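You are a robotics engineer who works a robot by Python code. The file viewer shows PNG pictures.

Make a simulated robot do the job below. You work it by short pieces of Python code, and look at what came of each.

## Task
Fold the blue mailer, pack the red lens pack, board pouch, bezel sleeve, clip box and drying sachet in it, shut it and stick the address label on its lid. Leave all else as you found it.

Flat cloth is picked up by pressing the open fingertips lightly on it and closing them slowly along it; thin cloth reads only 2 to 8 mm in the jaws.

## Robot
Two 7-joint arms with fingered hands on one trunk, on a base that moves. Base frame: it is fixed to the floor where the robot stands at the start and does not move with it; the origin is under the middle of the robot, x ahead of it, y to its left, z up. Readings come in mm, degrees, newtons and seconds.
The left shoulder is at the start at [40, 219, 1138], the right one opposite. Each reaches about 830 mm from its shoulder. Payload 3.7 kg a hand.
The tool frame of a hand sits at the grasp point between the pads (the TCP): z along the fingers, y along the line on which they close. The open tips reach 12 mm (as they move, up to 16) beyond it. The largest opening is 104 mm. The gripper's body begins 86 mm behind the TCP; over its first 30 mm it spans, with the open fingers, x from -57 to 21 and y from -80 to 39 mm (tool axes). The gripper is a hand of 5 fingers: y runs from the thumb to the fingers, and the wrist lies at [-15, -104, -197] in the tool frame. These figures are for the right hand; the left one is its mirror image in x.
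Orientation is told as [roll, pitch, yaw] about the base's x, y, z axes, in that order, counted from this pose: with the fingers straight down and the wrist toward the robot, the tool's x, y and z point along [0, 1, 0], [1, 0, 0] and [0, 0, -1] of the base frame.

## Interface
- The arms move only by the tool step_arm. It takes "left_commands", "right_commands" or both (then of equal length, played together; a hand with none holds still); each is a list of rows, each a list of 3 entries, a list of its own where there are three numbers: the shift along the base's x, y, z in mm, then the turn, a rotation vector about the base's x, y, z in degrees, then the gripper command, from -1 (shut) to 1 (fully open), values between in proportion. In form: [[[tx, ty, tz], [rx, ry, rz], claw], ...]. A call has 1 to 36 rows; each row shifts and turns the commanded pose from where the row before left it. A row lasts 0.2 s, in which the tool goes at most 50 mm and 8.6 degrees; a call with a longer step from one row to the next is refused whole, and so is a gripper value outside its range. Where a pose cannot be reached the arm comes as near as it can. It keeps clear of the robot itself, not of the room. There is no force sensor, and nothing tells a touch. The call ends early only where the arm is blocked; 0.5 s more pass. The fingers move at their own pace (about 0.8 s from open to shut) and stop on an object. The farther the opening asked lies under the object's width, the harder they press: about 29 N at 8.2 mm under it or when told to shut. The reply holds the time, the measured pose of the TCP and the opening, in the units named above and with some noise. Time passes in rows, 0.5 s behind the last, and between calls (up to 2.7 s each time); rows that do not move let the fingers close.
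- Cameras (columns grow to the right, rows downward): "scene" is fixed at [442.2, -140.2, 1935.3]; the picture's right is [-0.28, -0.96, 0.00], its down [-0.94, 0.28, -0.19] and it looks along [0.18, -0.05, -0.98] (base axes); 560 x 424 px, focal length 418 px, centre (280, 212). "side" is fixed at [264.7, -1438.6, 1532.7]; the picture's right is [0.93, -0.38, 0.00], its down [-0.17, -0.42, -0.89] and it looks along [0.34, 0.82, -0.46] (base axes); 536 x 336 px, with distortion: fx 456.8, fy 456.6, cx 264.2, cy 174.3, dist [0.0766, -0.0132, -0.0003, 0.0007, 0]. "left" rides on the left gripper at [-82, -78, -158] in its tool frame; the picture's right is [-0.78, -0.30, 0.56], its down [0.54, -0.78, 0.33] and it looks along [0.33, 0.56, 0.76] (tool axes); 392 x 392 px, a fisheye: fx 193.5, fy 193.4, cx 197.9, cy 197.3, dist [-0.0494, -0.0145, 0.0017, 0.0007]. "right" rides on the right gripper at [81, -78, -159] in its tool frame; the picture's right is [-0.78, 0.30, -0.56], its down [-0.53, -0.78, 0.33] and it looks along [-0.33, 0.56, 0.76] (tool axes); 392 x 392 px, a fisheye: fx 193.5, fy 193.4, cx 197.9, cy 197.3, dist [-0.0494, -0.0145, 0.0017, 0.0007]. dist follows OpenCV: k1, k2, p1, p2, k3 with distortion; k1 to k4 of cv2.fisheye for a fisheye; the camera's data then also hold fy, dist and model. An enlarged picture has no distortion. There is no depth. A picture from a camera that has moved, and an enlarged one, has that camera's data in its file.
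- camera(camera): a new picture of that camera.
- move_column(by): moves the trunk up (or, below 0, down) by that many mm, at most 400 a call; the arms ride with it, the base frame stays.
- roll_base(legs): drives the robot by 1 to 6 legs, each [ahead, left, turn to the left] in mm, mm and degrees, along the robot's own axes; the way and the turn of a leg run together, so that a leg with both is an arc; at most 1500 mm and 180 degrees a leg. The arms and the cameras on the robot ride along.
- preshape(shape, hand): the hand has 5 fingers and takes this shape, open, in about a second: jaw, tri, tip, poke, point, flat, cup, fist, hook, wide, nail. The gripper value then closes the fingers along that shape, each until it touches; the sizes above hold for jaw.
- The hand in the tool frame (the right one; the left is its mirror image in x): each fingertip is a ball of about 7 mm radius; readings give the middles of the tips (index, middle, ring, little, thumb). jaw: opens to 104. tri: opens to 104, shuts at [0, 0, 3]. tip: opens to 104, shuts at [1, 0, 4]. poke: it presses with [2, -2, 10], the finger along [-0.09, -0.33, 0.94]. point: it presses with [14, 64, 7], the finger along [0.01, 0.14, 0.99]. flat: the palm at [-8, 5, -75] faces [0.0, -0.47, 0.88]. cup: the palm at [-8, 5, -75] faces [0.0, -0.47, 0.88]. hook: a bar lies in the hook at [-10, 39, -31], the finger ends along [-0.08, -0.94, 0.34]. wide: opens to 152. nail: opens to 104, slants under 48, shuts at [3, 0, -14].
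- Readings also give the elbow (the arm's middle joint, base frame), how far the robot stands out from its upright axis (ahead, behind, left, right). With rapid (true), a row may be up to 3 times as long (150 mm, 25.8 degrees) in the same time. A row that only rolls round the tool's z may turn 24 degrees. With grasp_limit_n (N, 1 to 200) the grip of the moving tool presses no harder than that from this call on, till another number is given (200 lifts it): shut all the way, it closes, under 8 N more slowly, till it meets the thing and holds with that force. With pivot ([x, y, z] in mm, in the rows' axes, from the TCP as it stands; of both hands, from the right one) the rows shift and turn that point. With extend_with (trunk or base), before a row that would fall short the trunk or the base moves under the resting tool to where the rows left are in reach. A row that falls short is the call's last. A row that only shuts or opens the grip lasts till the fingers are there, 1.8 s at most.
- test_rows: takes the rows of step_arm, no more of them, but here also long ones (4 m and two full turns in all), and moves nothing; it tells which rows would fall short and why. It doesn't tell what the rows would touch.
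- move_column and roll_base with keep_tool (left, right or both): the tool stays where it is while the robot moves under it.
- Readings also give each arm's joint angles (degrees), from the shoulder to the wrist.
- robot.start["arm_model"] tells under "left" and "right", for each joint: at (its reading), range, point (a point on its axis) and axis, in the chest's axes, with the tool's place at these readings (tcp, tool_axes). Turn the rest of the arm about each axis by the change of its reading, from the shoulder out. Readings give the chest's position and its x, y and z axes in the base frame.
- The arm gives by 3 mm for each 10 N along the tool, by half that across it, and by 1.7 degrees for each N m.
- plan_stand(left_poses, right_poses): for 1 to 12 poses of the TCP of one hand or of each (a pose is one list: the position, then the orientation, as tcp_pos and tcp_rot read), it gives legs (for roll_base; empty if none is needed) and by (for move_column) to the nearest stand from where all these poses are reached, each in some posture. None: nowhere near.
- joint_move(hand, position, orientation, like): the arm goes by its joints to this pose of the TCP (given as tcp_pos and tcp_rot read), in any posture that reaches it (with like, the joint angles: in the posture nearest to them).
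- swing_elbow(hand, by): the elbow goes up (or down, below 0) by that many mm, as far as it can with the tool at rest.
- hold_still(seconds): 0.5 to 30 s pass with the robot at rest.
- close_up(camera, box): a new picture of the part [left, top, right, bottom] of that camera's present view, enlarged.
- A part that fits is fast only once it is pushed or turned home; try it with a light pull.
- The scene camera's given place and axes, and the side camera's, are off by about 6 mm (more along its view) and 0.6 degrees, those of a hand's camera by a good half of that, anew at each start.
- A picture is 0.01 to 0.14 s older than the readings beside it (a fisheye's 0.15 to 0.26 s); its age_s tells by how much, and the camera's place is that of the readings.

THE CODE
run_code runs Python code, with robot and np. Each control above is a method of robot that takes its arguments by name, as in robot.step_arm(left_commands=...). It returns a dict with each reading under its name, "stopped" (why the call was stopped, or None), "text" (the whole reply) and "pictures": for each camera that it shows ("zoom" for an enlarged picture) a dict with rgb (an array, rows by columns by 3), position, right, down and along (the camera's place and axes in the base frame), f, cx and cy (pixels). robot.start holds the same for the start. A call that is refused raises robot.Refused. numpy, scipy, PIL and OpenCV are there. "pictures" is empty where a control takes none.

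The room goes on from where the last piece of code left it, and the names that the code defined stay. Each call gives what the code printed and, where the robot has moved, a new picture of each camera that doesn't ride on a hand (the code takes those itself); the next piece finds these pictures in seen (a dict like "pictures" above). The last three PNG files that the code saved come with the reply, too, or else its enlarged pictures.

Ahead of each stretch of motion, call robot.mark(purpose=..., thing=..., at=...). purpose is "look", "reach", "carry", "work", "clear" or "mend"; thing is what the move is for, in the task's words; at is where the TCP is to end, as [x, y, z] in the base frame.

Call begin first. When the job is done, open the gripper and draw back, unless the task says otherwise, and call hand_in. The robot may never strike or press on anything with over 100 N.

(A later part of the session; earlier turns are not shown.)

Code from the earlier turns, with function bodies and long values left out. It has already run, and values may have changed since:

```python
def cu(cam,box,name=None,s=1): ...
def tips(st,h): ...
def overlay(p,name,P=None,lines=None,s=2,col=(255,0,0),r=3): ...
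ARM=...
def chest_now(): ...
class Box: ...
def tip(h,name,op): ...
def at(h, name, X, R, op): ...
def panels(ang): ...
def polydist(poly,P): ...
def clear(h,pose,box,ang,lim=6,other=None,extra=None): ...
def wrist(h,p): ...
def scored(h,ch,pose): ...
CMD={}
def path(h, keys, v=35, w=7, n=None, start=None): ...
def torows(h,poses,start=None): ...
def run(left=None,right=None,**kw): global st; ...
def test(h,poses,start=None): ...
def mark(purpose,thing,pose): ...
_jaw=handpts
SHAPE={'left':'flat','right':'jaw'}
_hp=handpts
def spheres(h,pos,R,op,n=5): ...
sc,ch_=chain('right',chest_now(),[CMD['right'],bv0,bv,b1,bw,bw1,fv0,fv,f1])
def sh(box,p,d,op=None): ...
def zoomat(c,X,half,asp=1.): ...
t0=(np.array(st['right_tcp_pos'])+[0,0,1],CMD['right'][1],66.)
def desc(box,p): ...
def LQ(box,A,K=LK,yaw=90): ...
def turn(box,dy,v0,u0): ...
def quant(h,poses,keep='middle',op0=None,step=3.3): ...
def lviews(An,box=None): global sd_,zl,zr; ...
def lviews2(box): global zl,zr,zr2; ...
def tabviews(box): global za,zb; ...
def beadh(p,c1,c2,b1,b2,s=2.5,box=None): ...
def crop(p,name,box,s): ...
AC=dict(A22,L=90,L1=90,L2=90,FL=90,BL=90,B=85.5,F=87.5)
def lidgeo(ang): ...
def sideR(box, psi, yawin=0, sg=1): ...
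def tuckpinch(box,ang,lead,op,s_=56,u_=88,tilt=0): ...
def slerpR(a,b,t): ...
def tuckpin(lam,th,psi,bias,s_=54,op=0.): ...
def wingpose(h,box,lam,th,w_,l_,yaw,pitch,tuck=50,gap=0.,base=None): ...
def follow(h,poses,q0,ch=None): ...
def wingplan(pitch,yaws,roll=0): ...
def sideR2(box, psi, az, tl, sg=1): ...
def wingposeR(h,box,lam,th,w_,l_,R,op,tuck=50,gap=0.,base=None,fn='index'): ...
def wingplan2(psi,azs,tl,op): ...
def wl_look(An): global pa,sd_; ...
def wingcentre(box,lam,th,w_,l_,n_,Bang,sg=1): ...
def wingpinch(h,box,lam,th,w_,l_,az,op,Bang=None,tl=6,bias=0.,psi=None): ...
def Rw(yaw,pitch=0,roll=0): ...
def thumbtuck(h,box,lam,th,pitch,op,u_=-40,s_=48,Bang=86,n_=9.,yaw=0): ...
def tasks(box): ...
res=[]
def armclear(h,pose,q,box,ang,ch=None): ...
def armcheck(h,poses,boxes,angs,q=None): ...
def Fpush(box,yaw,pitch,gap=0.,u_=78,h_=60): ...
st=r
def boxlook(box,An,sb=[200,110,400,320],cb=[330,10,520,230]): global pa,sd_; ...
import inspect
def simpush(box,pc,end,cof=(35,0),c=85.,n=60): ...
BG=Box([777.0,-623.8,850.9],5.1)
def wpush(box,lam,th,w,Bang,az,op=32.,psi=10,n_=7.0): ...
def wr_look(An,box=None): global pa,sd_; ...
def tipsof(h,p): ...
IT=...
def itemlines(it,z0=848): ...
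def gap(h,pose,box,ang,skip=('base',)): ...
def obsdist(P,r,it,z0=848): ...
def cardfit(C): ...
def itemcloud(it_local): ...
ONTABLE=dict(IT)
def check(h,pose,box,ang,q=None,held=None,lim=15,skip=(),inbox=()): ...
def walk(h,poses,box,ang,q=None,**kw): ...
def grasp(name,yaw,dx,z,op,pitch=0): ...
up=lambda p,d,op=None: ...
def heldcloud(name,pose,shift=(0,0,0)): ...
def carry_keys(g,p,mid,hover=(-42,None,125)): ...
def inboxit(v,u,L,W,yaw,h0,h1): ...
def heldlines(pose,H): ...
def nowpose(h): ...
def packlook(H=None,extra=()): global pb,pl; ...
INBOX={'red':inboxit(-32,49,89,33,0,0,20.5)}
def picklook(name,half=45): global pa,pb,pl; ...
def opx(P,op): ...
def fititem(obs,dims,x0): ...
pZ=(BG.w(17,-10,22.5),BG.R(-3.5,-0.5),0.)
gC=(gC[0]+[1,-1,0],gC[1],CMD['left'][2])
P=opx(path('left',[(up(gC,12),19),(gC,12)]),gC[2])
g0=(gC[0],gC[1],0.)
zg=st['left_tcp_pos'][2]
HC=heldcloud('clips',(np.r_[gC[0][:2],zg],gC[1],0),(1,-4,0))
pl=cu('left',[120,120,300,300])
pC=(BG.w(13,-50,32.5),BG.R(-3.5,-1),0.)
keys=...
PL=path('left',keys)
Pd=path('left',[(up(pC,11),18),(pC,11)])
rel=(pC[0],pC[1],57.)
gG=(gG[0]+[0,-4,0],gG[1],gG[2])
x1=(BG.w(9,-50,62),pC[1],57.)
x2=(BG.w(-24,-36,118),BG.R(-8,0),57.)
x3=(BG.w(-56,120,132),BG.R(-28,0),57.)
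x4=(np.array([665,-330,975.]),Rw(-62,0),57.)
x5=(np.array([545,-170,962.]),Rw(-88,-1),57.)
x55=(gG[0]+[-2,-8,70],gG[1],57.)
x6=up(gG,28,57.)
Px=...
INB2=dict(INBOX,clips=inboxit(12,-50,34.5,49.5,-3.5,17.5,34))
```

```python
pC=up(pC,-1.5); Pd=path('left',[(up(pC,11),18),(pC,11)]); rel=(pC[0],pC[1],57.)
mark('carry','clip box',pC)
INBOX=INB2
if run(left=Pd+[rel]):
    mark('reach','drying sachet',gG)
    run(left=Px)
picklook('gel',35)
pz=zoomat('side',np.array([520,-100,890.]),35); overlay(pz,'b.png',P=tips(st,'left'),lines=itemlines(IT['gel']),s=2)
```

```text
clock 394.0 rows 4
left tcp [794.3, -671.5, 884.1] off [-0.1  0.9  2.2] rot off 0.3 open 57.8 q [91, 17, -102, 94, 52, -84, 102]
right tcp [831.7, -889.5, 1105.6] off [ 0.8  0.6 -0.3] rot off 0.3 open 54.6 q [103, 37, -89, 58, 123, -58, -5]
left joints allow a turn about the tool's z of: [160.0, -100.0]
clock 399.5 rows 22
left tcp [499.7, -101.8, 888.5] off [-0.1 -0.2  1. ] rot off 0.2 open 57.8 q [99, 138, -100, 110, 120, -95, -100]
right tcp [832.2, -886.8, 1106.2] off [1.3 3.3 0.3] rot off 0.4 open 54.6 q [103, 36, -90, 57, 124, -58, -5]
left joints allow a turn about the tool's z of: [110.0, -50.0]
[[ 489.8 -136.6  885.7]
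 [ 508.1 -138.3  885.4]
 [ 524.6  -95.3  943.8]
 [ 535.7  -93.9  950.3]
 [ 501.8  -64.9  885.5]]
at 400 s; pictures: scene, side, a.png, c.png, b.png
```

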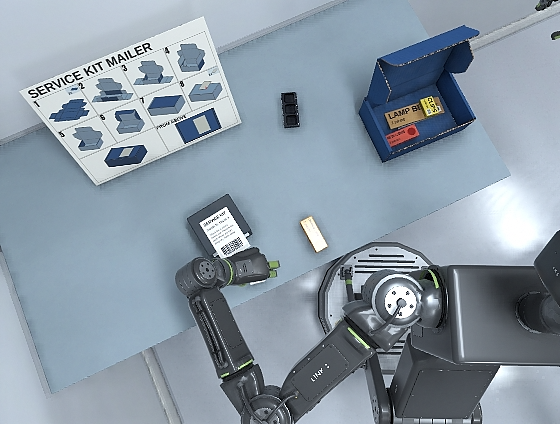

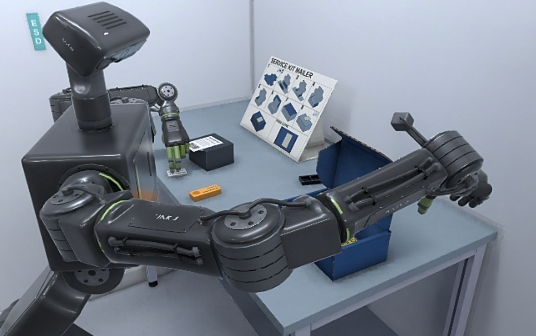

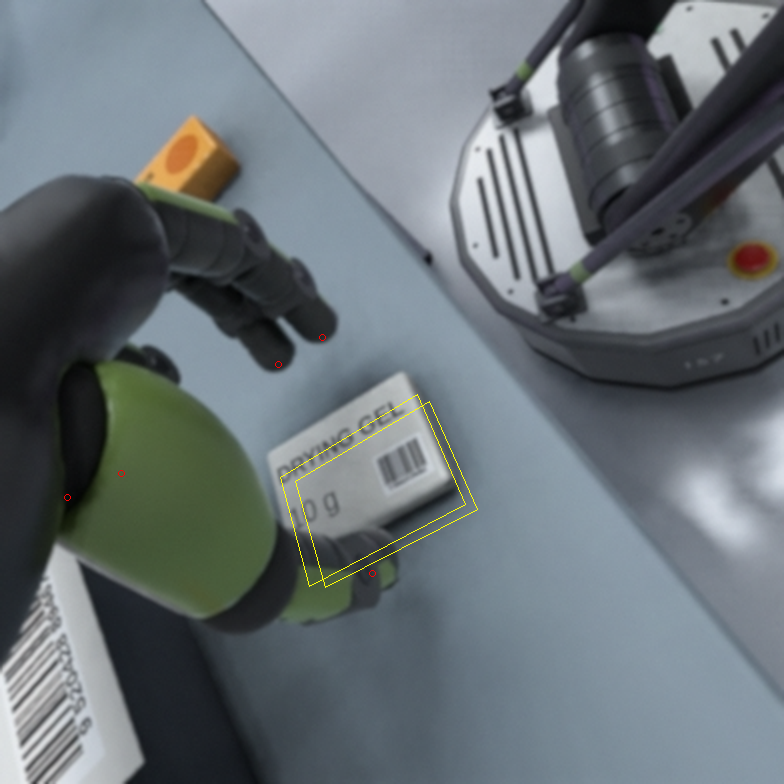

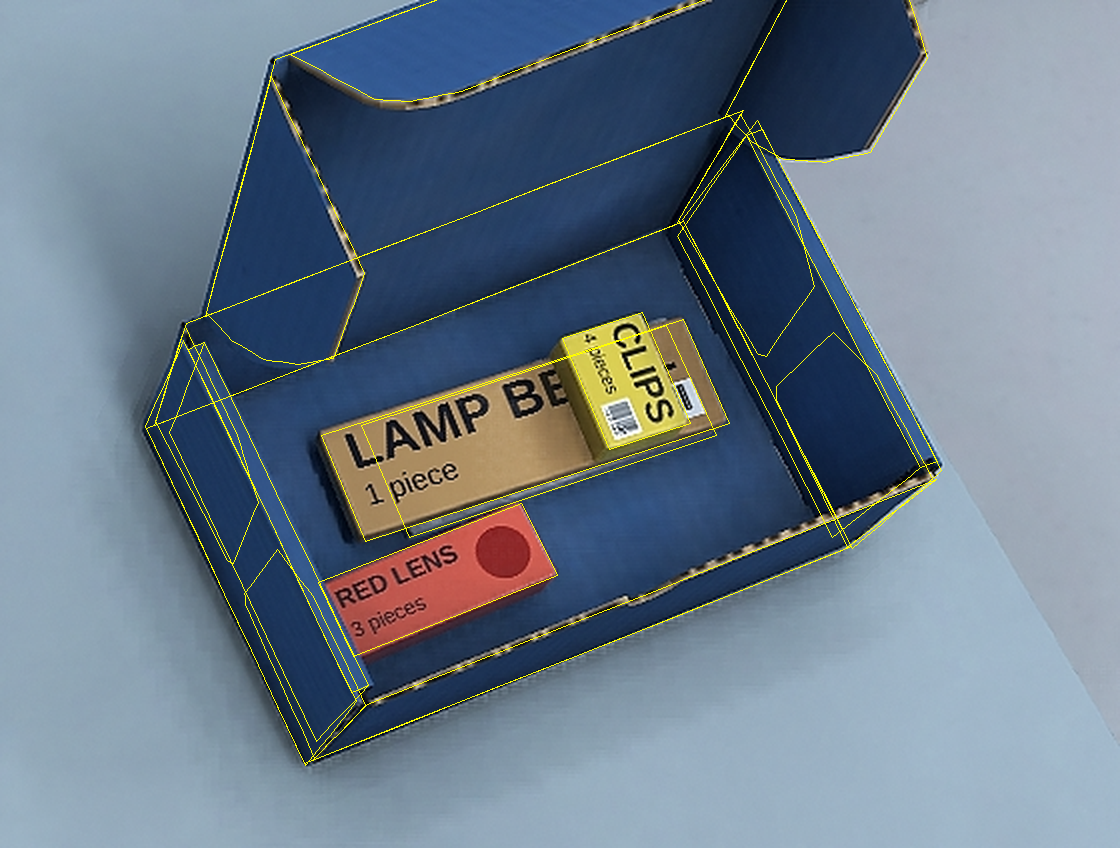

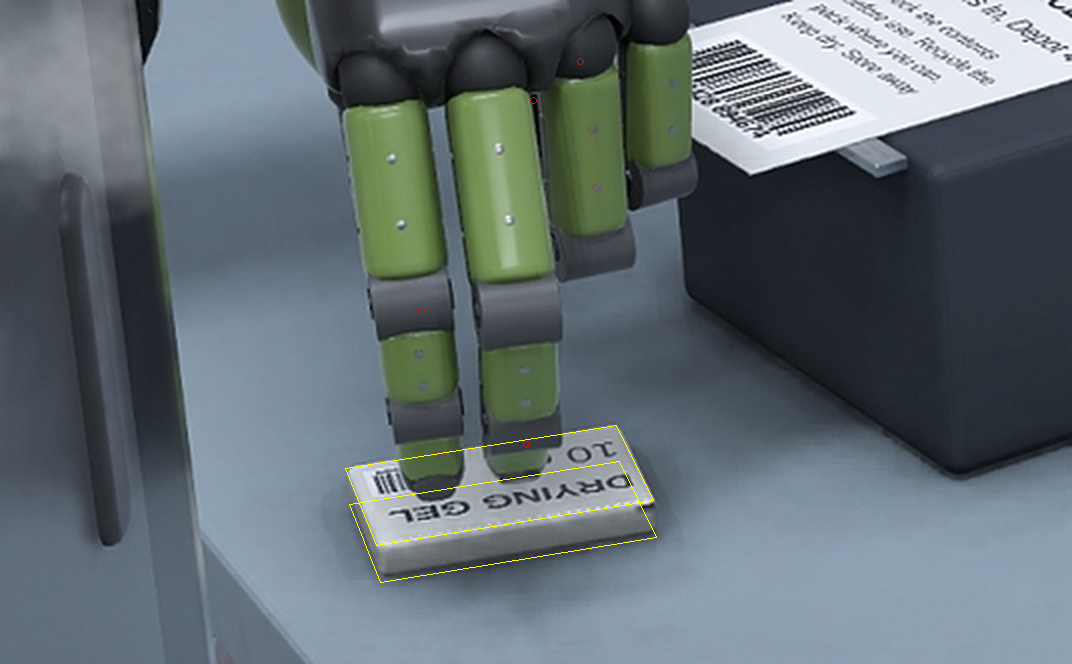

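```python
gG=(gG[0]+[1,0,0.3],gG[1],CMD['left'][2])
P=opx(path('left',[(up(gG,11),18),(gG,11)]),gG[2])
g0=(gG[0],gG[1],0.)
run(left=P+[g0],grasp_limit_n=6)
print(tips(st,'left').round(1)); zg=st['left_tcp_pos'][2]
pG=(BG.w(13,8,30.5),BG.R(-3.5,-1),0.)
if 28<st['left_opening']<44:
    mark('carry','drying sachet',pG)
    run(left=[up(g0,5),up(g0,15),up(g0,32)])
HG=heldcloud('gel',(np.r_[gG[0][:2],zg],gG[1],0),(0,-4,0)); ONTABLE.pop('gel',None)
pl=cu('left',[120,120,300,300]); overlay(pl,'a.png',P=tips(st,'left'),lines=heldlines(nowpose('left'),HG),s=2)
pz=zoomat('side',np.array([520,-100,890.]),35); overlay(pz,'b.png',lines=heldlines(nowpose('left'),HG),s=2)
print(np.array(st['left_fingertips']))
g0=(gG[0],gG[1],0.)
keys=[((g0[0]+[-2,-10,72],g0[1],0.),26),((np.array([548,-172,966.]),Rw(-86,-1),0.),38,7),((np.array([668,-330,977.]),Rw(-58,0),0.),44,7.5),((BG.w(-56,130,132),BG.R(-26,0),0.),44,7.5),((BG.w(-42,30,122),BG.R(-7,0),0.),40,7),((BG.w(-14,10,100),pG[1],0.),32),((BG.w(10,8,58),pG[1],0.),28)]
PL=path('left',keys)
q=walk('left',opx(PL+[pG],36.)+[(pG[0],pG[1],48.)],BG,AC,held=HG,lim=25,inbox=INBOX)
test('left',PL+[pG])
```

```text
clock 401.4 rows 3
left tcp [500.5, -101.7, 861.8] off [-0.3 -0.1  2. ] rot off 0.4 open 36.6 q [100, 137, -106, 109, 117, -92, -102]
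right tcp [832.4, -888.8, 1105.4] off [ 1.5  1.3 -0.5] rot off 0.3 open 54.6 q [103, 36, -90, 57, 124, -58, -5]
left joints allow a turn about the tool's z of: [110.0, -60.0]
[[ 490.4 -118.3  858.5]
 [ 508.9 -120.9  857.6]
 [ 525.4  -95.6  917.1]
 [ 536.5  -94.2  923.7]
 [ 502.6  -64.8  859. ]]
clock 402.5 rows 3
left tcp [501.3, -100.6, 892.6] off [0.5 1.  0.8] rot off 0.3 open 29.5 q [98, 137, -100, 110, 120, -95, -100]
right tcp [831.7, -886.3, 1106.3] off [0.8 3.8 0.4] rot off 0.4 open 54.6 q [103, 36, -90, 57, 124, -58, -5]
left joints allow a turn about the tool's z of: [110.0, -30.0]
[[ -9.   13.    4.5]
 [  7.9  15.3   3.4]
 [ 25.7  -7.5 -61. ]
 [ 35.6  -7.4 -66. ]
 [  0.3 -34.2   2.6]]
[499, -106, 918] 36 [94, 138, -95, 112, 124, -95, -98] 9 label:ITEM 25
[501, -116, 938] 36 [96, 138, -91, 114, 125, -98, -93] 9 label:ITEM 24
[521, -141, 955] 36 [91, 135, -87, 118, 129, -92, -87] 12 label:ITEM 22
[547, -171, 966] 36 [87, 131, -84, 121, 131, -85, -79] 16 
[573, -202, 970] 36 [91, 127, -84, 124, 128, -81, -68] 20 
[602, -235, 972] 36 [84, 121, -79, 127, 127, -70, -58] 17 
[631, -269, 974] 36 [88, 115, -81, 129, 119, -66, -41] 15 
[655, -304, 976] 36 [94, 107, -84, 131, 109, -63, -24] 13 
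[671, -337, 977] 36 [106, 101, -95, 134, 99, -63, -6] 10 
[681, -370, 979] 36 [144, 96, -131, 136, 88, -66, 12] 8 
[689, -402, 980] 36 [99, 86, -89, 138, 80, -64, 30] 6 
[696, -434, 982] 36 [87, 77, -76, 138, 72, -72, 47] 6 
[702, -467, 983] 36 [85, 67, -74, 137, 65, -81, 61] 7 
[710, -500, 983] 36 [85, 56, -73, 134, 61, -90, 72] 10 
[717, -538, 981] 36 [83, 45, -73, 129, 57, -99, 81] 15 WL:ring 22
[724, -576, 978] 36 [82, 34, -73, 122, 53, -107, 88] 8 
[735, -601, 972] 36 [80, 28, -73, 116, 49, -110, 91] 5 
[759, -615, 954] 36 [78, 25, -73, 110, 44, -109, 90] 6 
[775, -615, 934] 36 [76, 26, -74, 107, 41, -105, 88] 10 
[786, -615, 909] 36 [73, 26, -75, 104, 38, -102, 87] 13 B:middle 23 | lid:middle 20 | red:ITEM 24 | clips:ITEM 21
[789, -615, 881] 36 [70, 26, -76, 103, 35, -99, 87] 16 base:ITEM 17 | B:middle 14 | lid:middle 16 | red:thumbN -2 | board:ITEM 8 | bezel:ITEM -1 | clips:ITEM 19 | table:ITEM 20
[789, -615, 881] 48 [70, 26, -76, 103, 35, -99, 87] 16 base:ITEM 17 | B:middle 11 | lid:middle 13 | red:thumbN -1 | board:ITEM 8 | bezel:ITEM -1 | clips:ITEM 19 | table:ITEM 20
every row is in reach
left fingertips at the last pose, as now bent (base frame): [[803.0, -623.0, 878.0], [804.0, -606.0, 879.0], [781.0, -589.0, 943.0], [779.0, -578.0, 949.0], [756.0, -615.0, 879.0]]
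at 403 s; pictures: scene, side, a.png, b.png
```

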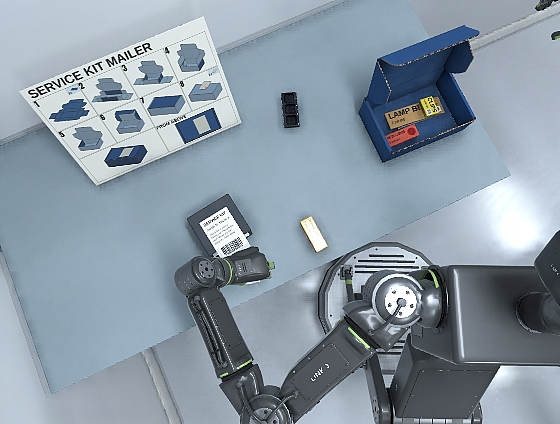

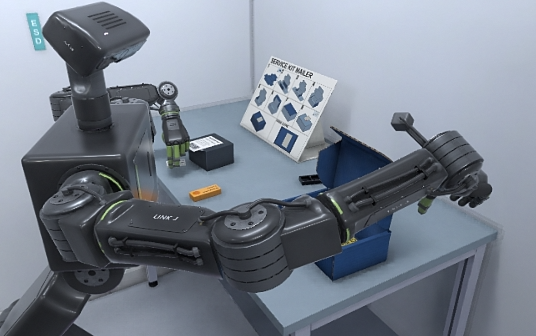

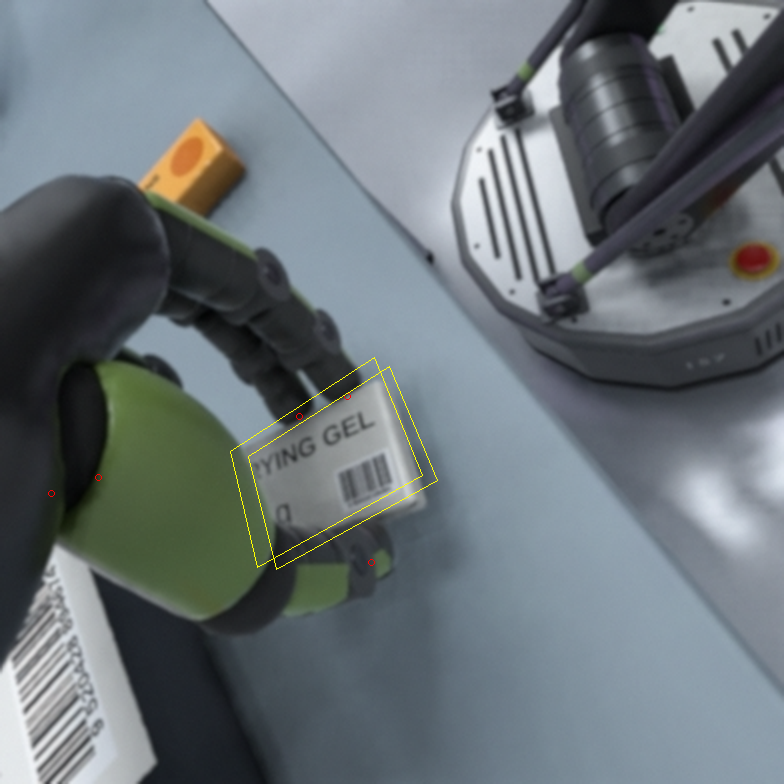

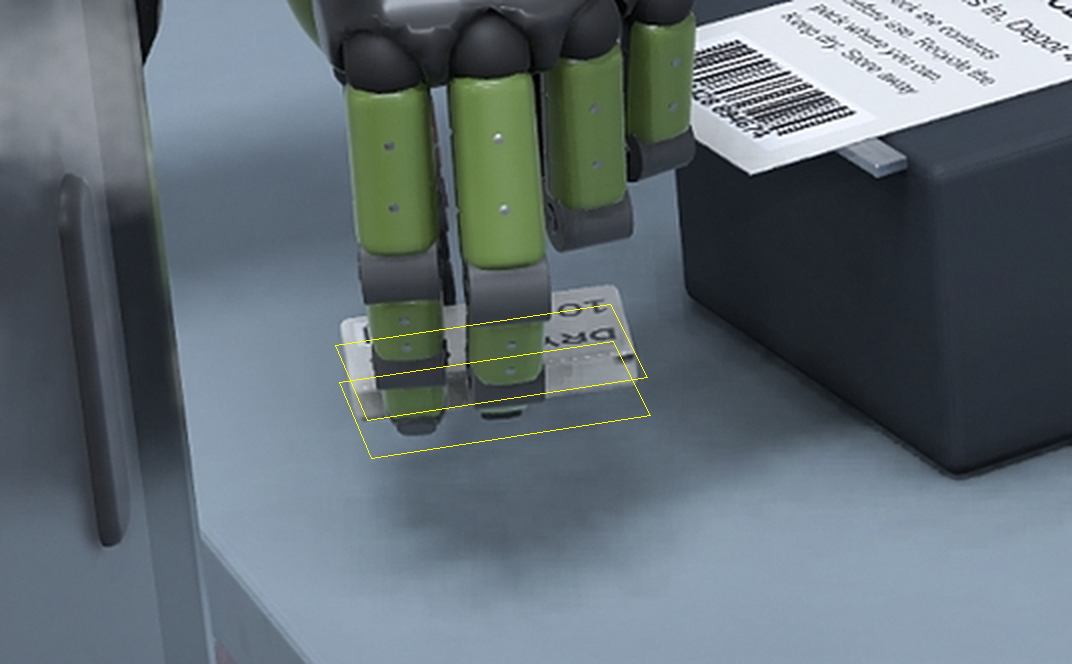

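```python
HG=HG-HG.mean(0)*[1,1,0]+[8,-10,-2]
pG=(BG.w(18,-1,31),BG.R(-3.5,-1),0.)
mark('carry','drying sachet',pG)
keys=[((g0[0]+[-2,-10,72],g0[1],0.),26),((np.array([548,-172,966.]),Rw(-86,-1),0.),38,7),((np.array([670,-330,977.]),Rw(-58,0),0.),44,7.5),((BG.w(-54,130,132),BG.R(-26,0),0.),44,7.5),((BG.w(-40,26,122),BG.R(-7,0),0.),40,7),((BG.w(-10,3,100),pG[1],0.),32),((BG.w(15,-1,58),pG[1],0.),28)]
PL=path('left',keys)
q=walk('left',opx(PL[-9:]+[pG],20.)+[(pG[0],pG[1],44.)],BG,AC,held=HG,lim=20,inbox=INBOX)
r_=robot.test_rows(left_commands=torows('left',PL+[pG]))
if 'every row is in reach' in r_['text']:
    run(left=PL); packlook(HG); print(np.array(st['left_fingertips']))
else: print(r_['text'])
```

```text
[698, -435, 982] 20 [87, 76, -76, 138, 71, -72, 48] 6 
[705, -468, 983] 20 [85, 66, -74, 137, 65, -82, 62] 7 
[712, -502, 983] 20 [85, 55, -73, 134, 61, -91, 72] 10 
[719, -542, 981] 20 [83, 44, -73, 128, 56, -100, 82] 15 
[727, -581, 977] 20 [82, 33, -73, 121, 52, -107, 88] 8 
[739, -606, 971] 20 [80, 27, -73, 114, 48, -110, 90] 5 
[763, -621, 954] 20 [78, 24, -73, 108, 43, -108, 89] 7 
[780, -623, 934] 20 [76, 24, -74, 104, 41, -104, 87] 11 
[792, -623, 909] 20 [73, 24, -75, 102, 38, -101, 86] 14 lid:middle 19 | clips:ITEM 16
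[795, -623, 882] 20 [70, 24, -75, 101, 35, -98, 86] 17 base:middleN 17 | B:middle 13 | lid:middle 15 | red:ITEM 5 | board:middleN 8 | bezel:middleN -0 | clips:ITEM 10
[795, -623, 882] 44 [70, 24, -75, 101, 35, -98, 86] 17 base:middleN 18 | B:middle 7 | lid:middle 9 | red:thumbN -1 | board:ITEM 10 | bezel:ITEM 2 | clips:ITEM 10
clock 407.6 rows 20
left tcp [792.4, -622.8, 910.5] off [0.4 0.7 1.6] rot off 0.4 open 29.0 q [83, 27, -88, 104, 46, -94, 95]
right tcp [832.1, -888.3, 1105.2] off [ 1.2  1.8 -0.7] rot off 0.4 open 54.6 q [102, 37, -89, 58, 123, -58, -5]
left joints allow a turn about the tool's z of: [220.0, -110.0]
[[ 27.9 -10.2  55.4]
 [ 30.6   7.7  55.7]
 [ 11.8  25.4 125.1]
 [ 11.7  37.4 130.1]
 [-18.6   2.1  56.4]]
[[ -9.   13.    4.5]
 [  9.   14.6   4.1]
 [ 25.   -4.1 -65.8]
 [ 37.   -4.9 -70.9]
 [  0.3 -34.2   2.6]]
at 408 s; pictures: scene, side, a.png, b.png
```

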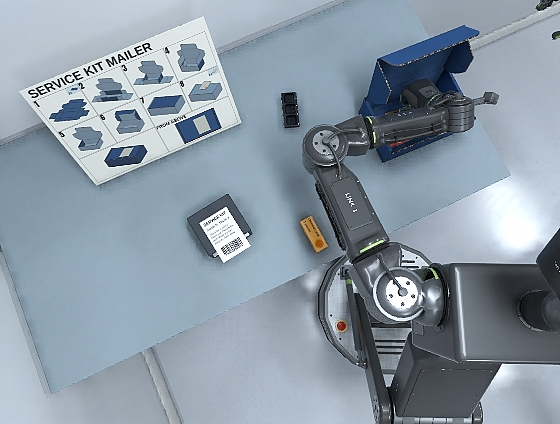

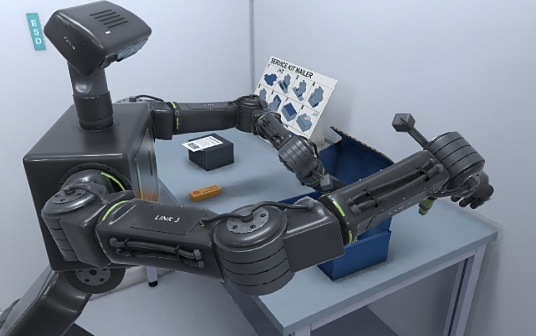

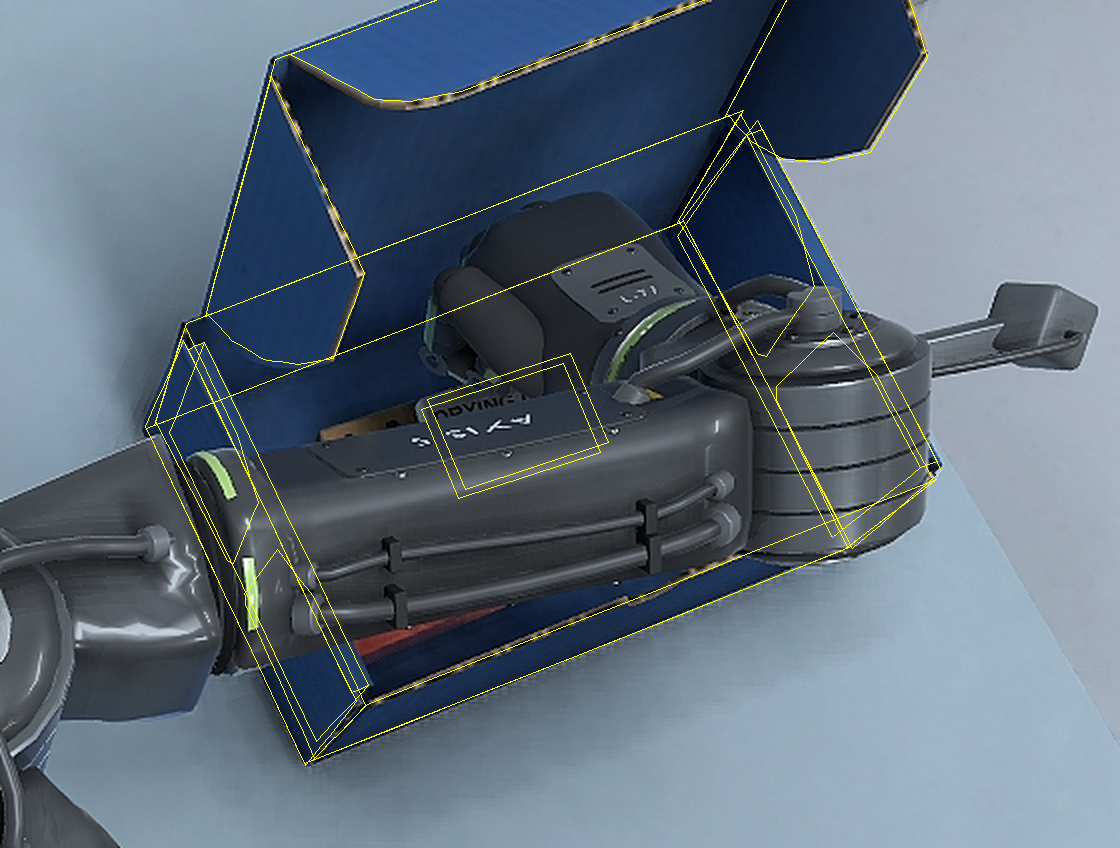

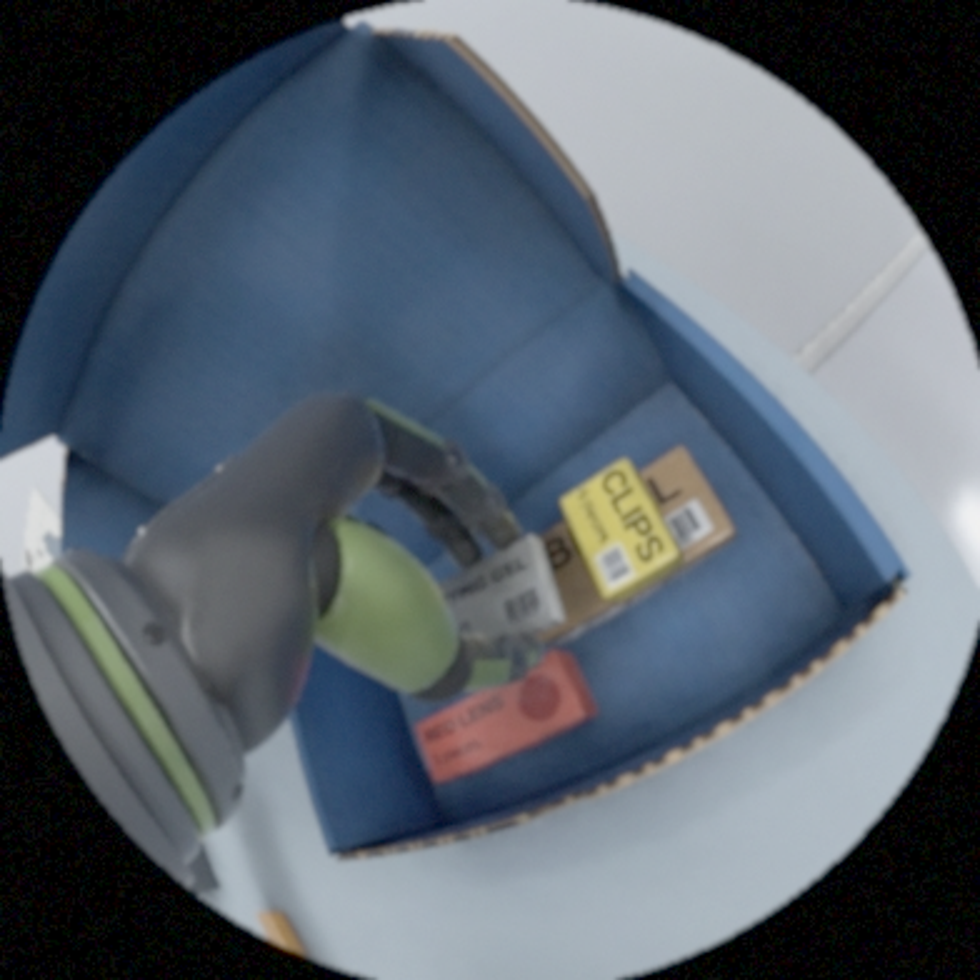

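```python
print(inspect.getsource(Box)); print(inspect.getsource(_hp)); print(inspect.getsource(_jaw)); print(SHAPE)
print(ARM['left']['rng'])
ANGS=[thumbtuck('right',BG,la,th,pt,56.)[1] for la,th,pt in [(-7,55,-10),(8,78,-12),(30,98,-18),(62,102,-42),(88,90,-50)]]
def hand_gap(h,pose,box,angs,skipB=()):
    N,P,r=spheres(h,*pose,n=2); Pl=box.l(P); g=(P[:,2]-848-r).min(); who='table'
    for i,a in enumerate(angs):
        for k,poly in panels(a).items():
            if k not in ('B','lid','WL','tuck','L','L1') or (i>0 and k in('L','L1','B')): continue
            d=polydist(poly,Pl)-r
            if k=='B':
                for s in skipB: d=np.where(np.char.startswith(N,s),np.maximum(d+6,0)*3,d)
            if d.min()<g: g=d.min(); who=k+':'+N[d.argmin()]
    return g,who
rng_=np.random.default_rng(0); res=[]
import time; t0=time.time(); ch_=chest_now()
while time.time()-t0<60:
    yaw=rng_.uniform(-170,-20); pitch=rng_.uniform(-70,30); roll=rng_.uniform(-60,60); op=rng_.choice([0.,30.,60.,100.]); u_=rng_.uniform(60,100); h_=rng_.uniform(22,38)
    R=BG.R(yaw,pitch,roll); n=R.T@(BG.w(-1,0,0)-BG.w(0,0,0))
    if abs(n[0])>0.75: continue
    names=('index','middle','ring','thumb'); T=np.array([tip('left',k,op) for k in names]); 
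    cand=[0,1,2] if (op>10) else [0,1,2,3]
    i=cand[int(np.argmax((T@n)[cand]))]
    pose=at('left',names[i],BG.w(77+(h_+1.5)*np.tan(np.radians(5))+1.5+7.3,u_,h_),R,op)
    g,who=hand_gap('left',pose,BG,ANGS[:3],skipB=('index','middle','ring','thumb') if op<10 else ('index','middle','ring'))
    if g<5: continue
    Q,EL,m=scored('left',ch_,pose)
    if len(Q)==0 or m.max()<8: continue
    j=m.argmax(); res.append((abs(n[0]),round(yaw),round(pitch),round(roll),op,names[i],round(u_),round(h_),n.round(2).tolist(),round(g),who,round(m[j]),Q[j].round().astype(int).tolist(),EL[j].round().tolist()))
res.sort(key=lambda x:x[0]); print(len(res))
for x in res[:40]: print(x[1:])
```

```text
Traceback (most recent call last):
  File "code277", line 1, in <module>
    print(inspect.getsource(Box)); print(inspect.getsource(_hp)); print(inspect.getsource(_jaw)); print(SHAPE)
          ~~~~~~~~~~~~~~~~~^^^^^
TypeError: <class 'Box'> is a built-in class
at 408 s; pictures: none, as the robot has not moved
```

```python
print(SHAPE)
print(ARM['left']['rng'])
ANGS=[thumbtuck('right',BG,la,th,pt,56.)[1] for la,th,pt in [(-7,55,-10),(8,78,-12),(30,98,-18),(62,102,-42),(88,90,-50)]]
PANS=[panels(a) for a in ANGS]
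def hand_gap(h,pose,box,pans,skipB=()):
    N,P,r=spheres(h,*pose,n=2); Pl=box.l(P); g=(P[:,2]-848-r).min(); who='table'
    if g<0: return g,who
    for i,pn in enumerate(pans):
        for k,poly in pn.items():
            if k not in ('B','lid','WL','tuck','L','L1') or (i>0 and k in('L','L1','B')): continue
            d=polydist(poly,Pl)-r
            if k=='B':
                for s in skipB: d=np.where(np.char.startswith(N,s),(d+4)*3,d)
            if d.min()<g: g=d.min(); who=k+':'+N[d.argmin()]
            if g<0: return g,who
    return g,who
rng_=np.random.default_rng(0); res=[]
import time; t0=time.time(); ch_=chest_now(); cnt=0
while time.time()-t0<45:
    cnt+=1
    yaw=rng_.uniform(-170,-20); pitch=rng_.uniform(-70,30); roll=rng_.uniform(-60,60); op=float(rng_.choice([0.,30.,60.,100.])); u_=rng_.uniform(60,100); h_=rng_.uniform(22,38)
    R=BG.R(yaw,pitch,roll); n=R.T@(BG.w(-1,0,0)-BG.w(0,0,0))
    if abs(n[0])>0.8: continue
    names=('index','middle','ring','thumb'); T=np.array([tip('left',k,op) for k in names]); 
    cand=[0,1,2] if (op>10) else [0,1,2,3]
    i=cand[int(np.argmax((T@n)[cand]))]
    pose=at('left',names[i],BG.w(77+(h_+1.5)*np.tan(np.radians(5))+1.5+7.3,u_,h_),R,op)
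    g,who=hand_gap('left',pose,BG,PANS[:3],skipB=('index','middle','ring','thumb') if op<10 else ('index','middle','ring'))
    if g<5: continue
    Q,EL,m=scored('left',ch_,pose)
    if len(Q)==0 or m.max()<8: continue
    j=m.argmax(); res.append((abs(n[0]),round(yaw),round(pitch),round(roll),op,names[i],round(u_),round(h_),n.round(2).tolist(),round(g),str(who),round(m[j]),Q[j].round().astype(int).tolist(),EL[j].round().tolist()))
res.sort(key=lambda x:x[0]); print(cnt,len(res))
for x in res[:40]: print(x[1:])
```

```text
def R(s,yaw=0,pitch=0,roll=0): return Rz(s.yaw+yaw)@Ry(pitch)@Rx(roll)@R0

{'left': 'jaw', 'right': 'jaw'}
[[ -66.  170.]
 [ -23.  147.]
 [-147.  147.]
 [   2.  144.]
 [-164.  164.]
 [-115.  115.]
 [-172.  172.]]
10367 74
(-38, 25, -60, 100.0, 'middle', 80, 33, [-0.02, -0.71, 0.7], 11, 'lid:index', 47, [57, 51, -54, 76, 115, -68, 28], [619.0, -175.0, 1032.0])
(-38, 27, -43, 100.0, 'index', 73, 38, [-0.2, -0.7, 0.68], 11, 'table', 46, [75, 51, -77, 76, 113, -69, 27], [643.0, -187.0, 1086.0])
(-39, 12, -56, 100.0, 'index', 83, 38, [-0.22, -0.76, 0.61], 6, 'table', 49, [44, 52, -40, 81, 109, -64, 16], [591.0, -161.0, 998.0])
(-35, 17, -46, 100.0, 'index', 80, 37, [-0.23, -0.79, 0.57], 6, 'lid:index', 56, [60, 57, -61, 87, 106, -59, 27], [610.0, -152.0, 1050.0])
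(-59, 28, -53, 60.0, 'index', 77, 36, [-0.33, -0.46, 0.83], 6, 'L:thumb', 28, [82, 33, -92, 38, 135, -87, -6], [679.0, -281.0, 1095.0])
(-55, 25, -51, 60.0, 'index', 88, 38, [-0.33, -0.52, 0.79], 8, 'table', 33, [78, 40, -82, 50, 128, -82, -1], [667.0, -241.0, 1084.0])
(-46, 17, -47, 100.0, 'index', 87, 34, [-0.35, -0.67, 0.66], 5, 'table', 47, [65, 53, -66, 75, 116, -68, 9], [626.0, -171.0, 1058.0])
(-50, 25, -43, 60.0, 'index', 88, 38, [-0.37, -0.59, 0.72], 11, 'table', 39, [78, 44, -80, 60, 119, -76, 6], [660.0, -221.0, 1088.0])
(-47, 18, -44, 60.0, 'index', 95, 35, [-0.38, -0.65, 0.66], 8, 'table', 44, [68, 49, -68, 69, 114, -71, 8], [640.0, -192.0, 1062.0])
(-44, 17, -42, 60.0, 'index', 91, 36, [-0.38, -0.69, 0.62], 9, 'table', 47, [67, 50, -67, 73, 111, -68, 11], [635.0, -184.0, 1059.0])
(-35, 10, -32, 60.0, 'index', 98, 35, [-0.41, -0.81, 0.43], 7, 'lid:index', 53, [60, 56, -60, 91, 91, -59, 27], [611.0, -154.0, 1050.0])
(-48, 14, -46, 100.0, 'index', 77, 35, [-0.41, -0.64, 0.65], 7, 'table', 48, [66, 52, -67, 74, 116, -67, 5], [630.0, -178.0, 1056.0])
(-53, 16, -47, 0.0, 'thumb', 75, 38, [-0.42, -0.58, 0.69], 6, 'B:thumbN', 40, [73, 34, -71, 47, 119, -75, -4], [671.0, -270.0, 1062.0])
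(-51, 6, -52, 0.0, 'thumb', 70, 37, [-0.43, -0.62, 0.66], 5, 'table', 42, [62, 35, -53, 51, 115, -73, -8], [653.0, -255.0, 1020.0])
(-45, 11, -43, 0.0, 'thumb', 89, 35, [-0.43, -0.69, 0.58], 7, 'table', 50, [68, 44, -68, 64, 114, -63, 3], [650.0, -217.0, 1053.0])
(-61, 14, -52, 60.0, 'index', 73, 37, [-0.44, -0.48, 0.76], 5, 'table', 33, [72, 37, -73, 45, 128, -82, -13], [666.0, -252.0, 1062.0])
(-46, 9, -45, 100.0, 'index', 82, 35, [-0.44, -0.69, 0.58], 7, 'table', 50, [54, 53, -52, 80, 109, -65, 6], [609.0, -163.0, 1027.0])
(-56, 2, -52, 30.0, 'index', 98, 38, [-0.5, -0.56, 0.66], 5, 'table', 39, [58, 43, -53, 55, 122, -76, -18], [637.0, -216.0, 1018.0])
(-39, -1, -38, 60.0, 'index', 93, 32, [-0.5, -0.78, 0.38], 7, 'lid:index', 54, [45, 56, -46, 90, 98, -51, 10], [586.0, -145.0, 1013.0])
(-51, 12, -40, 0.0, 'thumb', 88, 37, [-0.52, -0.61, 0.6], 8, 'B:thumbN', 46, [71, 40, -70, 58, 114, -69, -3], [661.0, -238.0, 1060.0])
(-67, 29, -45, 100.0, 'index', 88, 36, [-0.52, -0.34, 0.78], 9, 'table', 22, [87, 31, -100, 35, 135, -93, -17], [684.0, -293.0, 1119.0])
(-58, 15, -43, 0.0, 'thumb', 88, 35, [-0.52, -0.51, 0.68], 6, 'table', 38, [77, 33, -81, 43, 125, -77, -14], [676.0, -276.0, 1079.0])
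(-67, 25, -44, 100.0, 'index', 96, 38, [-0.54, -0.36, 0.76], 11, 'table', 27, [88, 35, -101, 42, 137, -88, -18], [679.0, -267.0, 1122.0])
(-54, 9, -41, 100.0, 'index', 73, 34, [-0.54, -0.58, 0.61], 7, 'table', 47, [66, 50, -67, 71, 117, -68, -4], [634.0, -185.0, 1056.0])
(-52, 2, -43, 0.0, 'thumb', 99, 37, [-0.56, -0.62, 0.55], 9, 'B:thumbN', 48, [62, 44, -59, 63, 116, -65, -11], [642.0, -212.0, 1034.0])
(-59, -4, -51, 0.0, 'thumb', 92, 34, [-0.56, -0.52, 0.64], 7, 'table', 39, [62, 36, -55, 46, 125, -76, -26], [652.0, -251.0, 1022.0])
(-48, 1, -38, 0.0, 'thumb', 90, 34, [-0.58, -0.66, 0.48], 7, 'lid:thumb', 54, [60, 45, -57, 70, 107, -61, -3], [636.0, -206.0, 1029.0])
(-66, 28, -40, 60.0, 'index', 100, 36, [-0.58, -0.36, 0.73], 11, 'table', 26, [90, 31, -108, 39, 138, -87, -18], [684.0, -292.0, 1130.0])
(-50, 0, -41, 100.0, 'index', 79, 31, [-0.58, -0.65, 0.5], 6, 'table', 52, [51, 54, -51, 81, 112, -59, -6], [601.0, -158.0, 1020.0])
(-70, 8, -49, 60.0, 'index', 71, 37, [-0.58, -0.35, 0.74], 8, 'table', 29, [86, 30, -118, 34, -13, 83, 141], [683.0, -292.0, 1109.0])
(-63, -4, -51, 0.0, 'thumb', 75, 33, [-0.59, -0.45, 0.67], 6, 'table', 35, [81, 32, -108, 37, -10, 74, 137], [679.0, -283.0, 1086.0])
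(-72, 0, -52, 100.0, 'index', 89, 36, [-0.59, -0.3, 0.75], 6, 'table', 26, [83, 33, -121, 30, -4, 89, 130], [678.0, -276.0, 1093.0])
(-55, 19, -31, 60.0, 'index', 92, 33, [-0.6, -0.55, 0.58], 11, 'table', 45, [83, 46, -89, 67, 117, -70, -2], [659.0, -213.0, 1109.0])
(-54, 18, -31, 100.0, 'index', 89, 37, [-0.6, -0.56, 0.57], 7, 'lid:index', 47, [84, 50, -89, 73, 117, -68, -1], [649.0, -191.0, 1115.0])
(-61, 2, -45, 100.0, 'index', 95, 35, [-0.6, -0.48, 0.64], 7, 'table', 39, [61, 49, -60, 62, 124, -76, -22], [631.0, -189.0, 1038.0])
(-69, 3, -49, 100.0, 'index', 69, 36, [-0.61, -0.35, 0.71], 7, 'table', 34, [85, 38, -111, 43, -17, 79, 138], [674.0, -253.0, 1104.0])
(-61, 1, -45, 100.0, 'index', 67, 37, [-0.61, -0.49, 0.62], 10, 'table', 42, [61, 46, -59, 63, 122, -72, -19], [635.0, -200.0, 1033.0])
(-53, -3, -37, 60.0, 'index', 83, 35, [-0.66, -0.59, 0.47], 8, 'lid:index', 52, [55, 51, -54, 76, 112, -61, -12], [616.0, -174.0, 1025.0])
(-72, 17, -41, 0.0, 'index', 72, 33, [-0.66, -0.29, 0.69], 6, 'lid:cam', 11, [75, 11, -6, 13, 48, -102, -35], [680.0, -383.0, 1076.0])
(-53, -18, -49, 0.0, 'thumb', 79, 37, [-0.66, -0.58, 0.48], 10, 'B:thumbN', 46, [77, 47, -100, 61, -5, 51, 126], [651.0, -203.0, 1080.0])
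at 408 s; pictures: none, as the robot has not moved
```

```python
def backpose(box,yaw,pitch,roll,u_=72,h_=34,op=96.,gap=0.):
    t=tip('left','index',op)+[-2.5,0,0]
    return at('left',t,box.w(77+(h_+1.5)*np.tan(np.radians(5))+1.5+7.3+gap,u_,h_),box.R(yaw,pitch,roll),op)
out=[]
for yaw in (-50,-44,-38,-32):
  for pitch in (15,22,29,36):
    for roll in (-55,-48,-41,-34):
        p=backpose(BG,yaw,pitch,roll); n=p[1].T@(BG.w(-1,0,0)-BG.w(0,0,0))
        g,who=hand_gap('left',p,BG,PANS[:3],skipB=('index','middle'))
        if g<7: continue
        Q,EL,m=scored('left',ch_,p)
        if len(Q): out.append((round(g,1),yaw,pitch,roll,n.round(2).tolist(),str(who),round(m.max())))
out.sort(reverse=True)
for x in out[:16]: print(x)
def tuckpose(box,lam,th,pitch,s_,op=56.,u_=70,yaw=6,Bang=85.,n_=9.):
    an=dict(AC,B=Bang,lid=lam+90-Bang,tuck=th); H,Cc,dl,nl,dt,nt,_,_=lidgeo(an)
    return at('right','thumb',box.w(Cc+s_*dt+n_*nt+[0,u_,0]),box.R(yaw,pitch),op),an
def lidpose(box,lam,pitch,d_,op=56.,u_=76,yaw=6,Bang=85.,n_=9.,th=92):
    an=dict(AC,B=Bang,lid=lam+90-Bang,tuck=th); H,Cc,dl,nl,dt,nt,_,_=lidgeo(an)
    return at('right','index',box.w(Cc-d_*dl+n_*nl+[0,u_,0]),box.R(yaw,pitch),op),an
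KEY=[(-7,55,-12),(4,72,-14),(20,92,-20),(40,99,-30),(54,100,-36),(61,100,-39),(67,100,-42)]
for la,th,pt in KEY:
    s_=55-8*np.radians((la+th-48)+(pt+12))
    p,an=tuckpose(BG,la,th,pt,s_); H,Cc,dl,nl,dt,nt,_,_=lidgeo(an); T=BG.l(tipsof('right',p))
    print(la,th,pt,round(s_),'tip',(Cc+73*dt)[[0,2]].round(1),'thumb',T[4].round(),'index d,n',((Cc-T[0])@dl).round(),((T[0]-Cc)@nl).round(),clear('right',p,BG,an,lim=10))
```

```text
(np.float64(8.5), -38, 36, -41, [-0.16, -0.64, 0.75], 'table', 40)
(np.float64(8.5), -44, 36, -41, [-0.25, -0.58, 0.77], 'table', 37)
(np.float64(8.5), -50, 36, -41, [-0.33, -0.52, 0.79], 'table', 33)
(np.float64(8.5), -50, 15, -34, [-0.54, -0.62, 0.57], 'lid:index', 49)
(np.float64(8.1), -50, 22, -34, [-0.5, -0.6, 0.63], 'tuck:cam', 45)
(np.float64(7.2), -38, 29, -41, [-0.21, -0.69, 0.69], 'table', 47)
(np.float64(7.2), -44, 29, -41, [-0.3, -0.63, 0.72], 'table', 43)
(np.float64(7.2), -50, 29, -41, [-0.37, -0.56, 0.74], 'table', 38)
-7 55 -12 55 tip [ 48.  275.4] thumb [ 67.  70. 270.] index d,n -61.0 26.0 ['tuck:thumbN -2']
4 72 -14 51 tip [  2.5 245. ] thumb [ 26.  70. 248.] index d,n -36.0 22.0 ['tuck:thumbN -2']
20 92 -20 47 tip [-35.5 191.2] thumb [-15.  70. 209.] index d,n -7.0 22.0 ['tuck:thumb -0']
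40 99 -30 45 tip [-61.1 137.3] thumb [-49.  70. 164.] index d,n 11.0 22.0 ['tuck:thumb -0']
54 100 -36 44 tip [-70.3  99.8] thumb [-66.  70. 130.] index d,n 21.0 21.0 ['tuck:thumb -1']
61 100 -39 43 tip [-72.   80.9] thumb [-71.  70. 112.] index d,n 25.0 20.0 ['tuck:thumb -1']
67 100 -42 43 tip [-71.6  64.6] thumb [-74.  70.  96.] index d,n 28.0 19.0 ['F:thumbN 10', 'tuck:thumb -1']
at 408 s; pictures: none, as the robot has not moved
```

```python
BK=backpose(BG,-40,28,-42,gap=1.5)
print(desc(BG,BK),'wrist',BG.l(wrist('left',BK)).round(),'cam',BG.l(BK[0]+BK[1]@[-88,-82,-168]).round(),BG.l(tipsof('left',BK)).round().tolist())
KEY=[(-7,55,-12),(4,72,-14),(12,83,-17),(20,92,-20),(30,97,-25),(40,99.5,-30),(54,101,-36),(61,101,-39),(67,101,-42)]
def sk(la,th,pt): return 55-8*np.radians((la+th-48)+(pt+12))
KT=[tuckpose(BG,la,th,pt,sk(la,th,pt),op=49.) for la,th,pt in KEY]
KT2=[lidpose(BG,la,pt,d,op=49.,th=th) for la,pt,d,th in [(70,-32,24,97),(78,-15,24,93),(85,-8,24,88),(90,-6,24,85)]]
for p,an in KT+KT2:
    H,Cc,dl,nl,dt,nt,la,_=lidgeo(an); T=BG.l(tipsof('right',p))
    print(round(la),'thumb',T[4].round(),'index d,n',((Cc-T[0])@dl).round(),((T[0]-Cc)@nl).round(),clear('right',p,BG,an,lim=10,other=BK),'| L',clear('left',BK,BG,an,lim=14))
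pG=(BG.w(18,-1,30),BG.R(-3.5,-1),0.)
Pd=path('left',[(up(pG,11),18),(pG,11)]); rel=(pG[0],pG[1],44.)
x1=(BG.w(13,-1,60),pG[1],44.); x2=(BG.w(-22,12,116),BG.R(-6,0,-3),48.); x3=(BG.w(-50,135,134),BG.R(-14,5,-12),60.)
x4=(BG.w(20,222,100),BG.R(-28,16,-28),84.); x5=sh(BG,BK,(36,72,26)); x6=sh(BG,BK,(16,14,6))
Px=quant('left',path('left',[(x1,26),(x2,38),(x3,45),(x4,42),(x5,34),(x6,24)],start=rel),keep=None,op0=44.)
INBOX['gel']=inboxit(14,7,59.5,39,-3.5,17.5,26)
q=walk('left',Pd+[rel]+Px+[BK],BG,AC,lim=25,inbox=INBOX)
test('left',Pd+[rel]+Px+[BK])
```

```text
([57.7, 110.4, 56.6], [-42.0, 28.0, -40.0], 96) wrist [128. 238. 226.] cam [ 99. 138. 257.] [[91.0, 74.0, 33.0], [94.0, 87.0, 22.0], [101.0, 101.0, 14.0], [117.0, 119.0, 18.0], [19.0, 141.0, 81.0]]
-7 thumb [ 67.  70. 270.] index d,n -58.0 19.0 ['tuck:thumbN -2'] | L ['B:index 2', 'L:thumb 10', 'L1:thumb 10', 'table:ringN 7', 'frame:ringN 7']
4 thumb [ 26.  70. 248.] index d,n -34.0 15.0 ['tuck:thumbN -2', 'OTHER index-cam 28'] | L ['B:index 2', 'L:thumb 10', 'L1:thumb 10', 'table:ringN 7', 'frame:ringN 7']
12 thumb [  3.  70. 229.] index d,n -20.0 14.0 ['tuck:thumbN -2'] | L ['B:index 2', 'L:thumb 10', 'L1:thumb 10', 'table:ringN 7', 'frame:ringN 7']
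20 thumb [-15.  70. 209.] index d,n -7.0 15.0 ['lid:index 7', 'tuck:thumb -0'] | L ['B:index 2', 'L:thumb 10', 'L1:thumb 10', 'table:ringN 7', 'frame:ringN 7']
30 thumb [-34.  70. 187.] index d,n 3.0 15.0 ['lid:index 7', 'tuck:thumb -1'] | L ['B:index 2', 'L:thumb 10', 'L1:thumb 10', 'table:ringN 7', 'frame:ringN 7']
40 thumb [-49.  70. 164.] index d,n 10.0 16.0 ['lid:index 7', 'tuck:thumb -1'] | L ['B:index 2', 'L:thumb 10', 'L1:thumb 10', 'table:ringN 7', 'frame:ringN 7']
54 thumb [-65.  70. 130.] index d,n 19.0 15.0 ['lid:index 6', 'tuck:thumb -1'] | L ['B:index 2', 'L:thumb 10', 'L1:thumb 10', 'table:ringN 7', 'frame:ringN 7']
61 thumb [-70.  70. 112.] index d,n 23.0 14.0 ['lid:index 5', 'tuck:thumb -1'] | L ['B:index 2', 'L:thumb 10', 'L1:thumb 10', 'table:ringN 7', 'frame:ringN 7']
67 thumb [-73.  70.  96.] index d,n 26.0 13.0 ['lid:index 4', 'tuck:thumb -0'] | L ['B:index 2', 'L:thumb 10', 'L1:thumb 10', 'table:ringN 7', 'frame:ringN 7']
70 thumb [-86.  64.  96.] index d,n 24.0 9.0 ['F:thumbN 10', 'lid:index 0'] | L ['B:index 2', 'L:thumb 10', 'L1:thumb 10', 'table:ringN 7', 'frame:ringN 7']
78 thumb [-99.  64.  97.] index d,n 24.0 9.0 ['lid:middleN -0'] | L ['B:index 2', 'L:thumb 10', 'L1:thumb 10', 'table:ringN 7', 'frame:ringN 7']
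85 thumb [-104.   63.   89.] index d,n 24.0 9.0 ['lid:middleN -2'] | L ['B:index 2', 'L:thumb 10', 'L1:thumb 10', 'table:ringN 7', 'frame:ringN 7']
90 thumb [-105.   63.   80.] index d,n 24.0 9.0 ['lid:middleN -2'] | L ['B:index 2', 'L:thumb 10', 'L1:thumb 10', 'table:ringN 7', 'frame:ringN 7']
[795, -623, 892] 0 [83, 26, -90, 101, 45, -91, 95] 24 B:middle 19 | lid:middle 20 | red:thumb 23 | board:middleN 18 | bezel:middleN 9 | clips:index 19 | gel:middleN 1
[795, -623, 881] 0 [82, 26, -91, 101, 44, -91, 96] 24 base:middleN 16 | B:middle 18 | lid:middle 21 | red:thumb 19 | board:middleN 7 | bezel:middleN -2 | clips:index 16 | gel:index -7 | table:middleN 19
[795, -623, 881] 44 [82, 26, -91, 101, 44, -91, 96] 24 base:middleN 17 | B:middle 7 | lid:middle 9 | red:thumbN -1 | board:thumb 10 | bezel:thumb 2 | clips:index 17 | gel:thumb -3 | table:middleN 20
[792, -624, 903] 44 [85, 26, -90, 102, 47, -93, 95] 22 B:middle 14 | lid:middle 13 | red:thumbN 21 | bezel:middleN 23 | clips:index 23 | gel:thumb 17
[780, -622, 932] 44 [88, 27, -89, 105, 51, -95, 96] 20 
[759, -616, 963] 44 [92, 29, -89, 111, 56, -95, 98] 20 
[743, -599, 973] 50 [96, 34, -90, 117, 59, -93, 99] 22 
[727, -557, 981] 54 [92, 45, -83, 126, 60, -92, 95] 18 WL:ring 10
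[717, -510, 984] 58 [85, 57, -74, 132, 64, -88, 87] 12 WL:middle 17
[718, -476, 983] 63 [87, 67, -76, 132, 71, -78, 78] 12 
[733, -441, 974] 70 [90, 76, -83, 126, 80, -67, 64] 18 
[755, -412, 961] 78 [97, 79, -94, 116, 93, -60, 47] 28 
[778, -401, 951] 84 [99, 76, -100, 105, 105, -59, 33] 39 
[807, -406, 944] 89 [96, 69, -99, 90, 116, -62, 21] 48 
[839, -419, 939] 94 [92, 58, -98, 72, 126, -70, 12] 38 
[854, -434, 933] 94 [90, 52, -97, 61, 129, -75, 9] 35 
[854, -450, 927] 94 [88, 50, -95, 62, 128, -73, 11] 36 
[850, -470, 920] 94 [87, 49, -93, 63, 125, -72, 13] 39 table:ringN 20
[839, -493, 914] 94 [84, 48, -90, 67, 122, -70, 17] 42 B:index 17 | L1:thumb 24 | table:ringN 13
[825, -509, 908] 96 [82, 49, -88, 72, 120, -67, 21] 44 base:middleN 19 | B:index 2 | lid:index 15 | tuck:cam 16 | WL:thumb 21 | L1:thumb 10 | L2:thumb 17 | table:ringN 7
every row is in reach
left fingertips at the last pose, as now bent (base frame): [[830.0, -523.0, 905.0], [834.0, -510.0, 893.0], [870.0, -463.0, 938.0], [874.0, -451.0, 935.0], [798.0, -492.0, 922.0]]
at 408 s; pictures: scene, side
```

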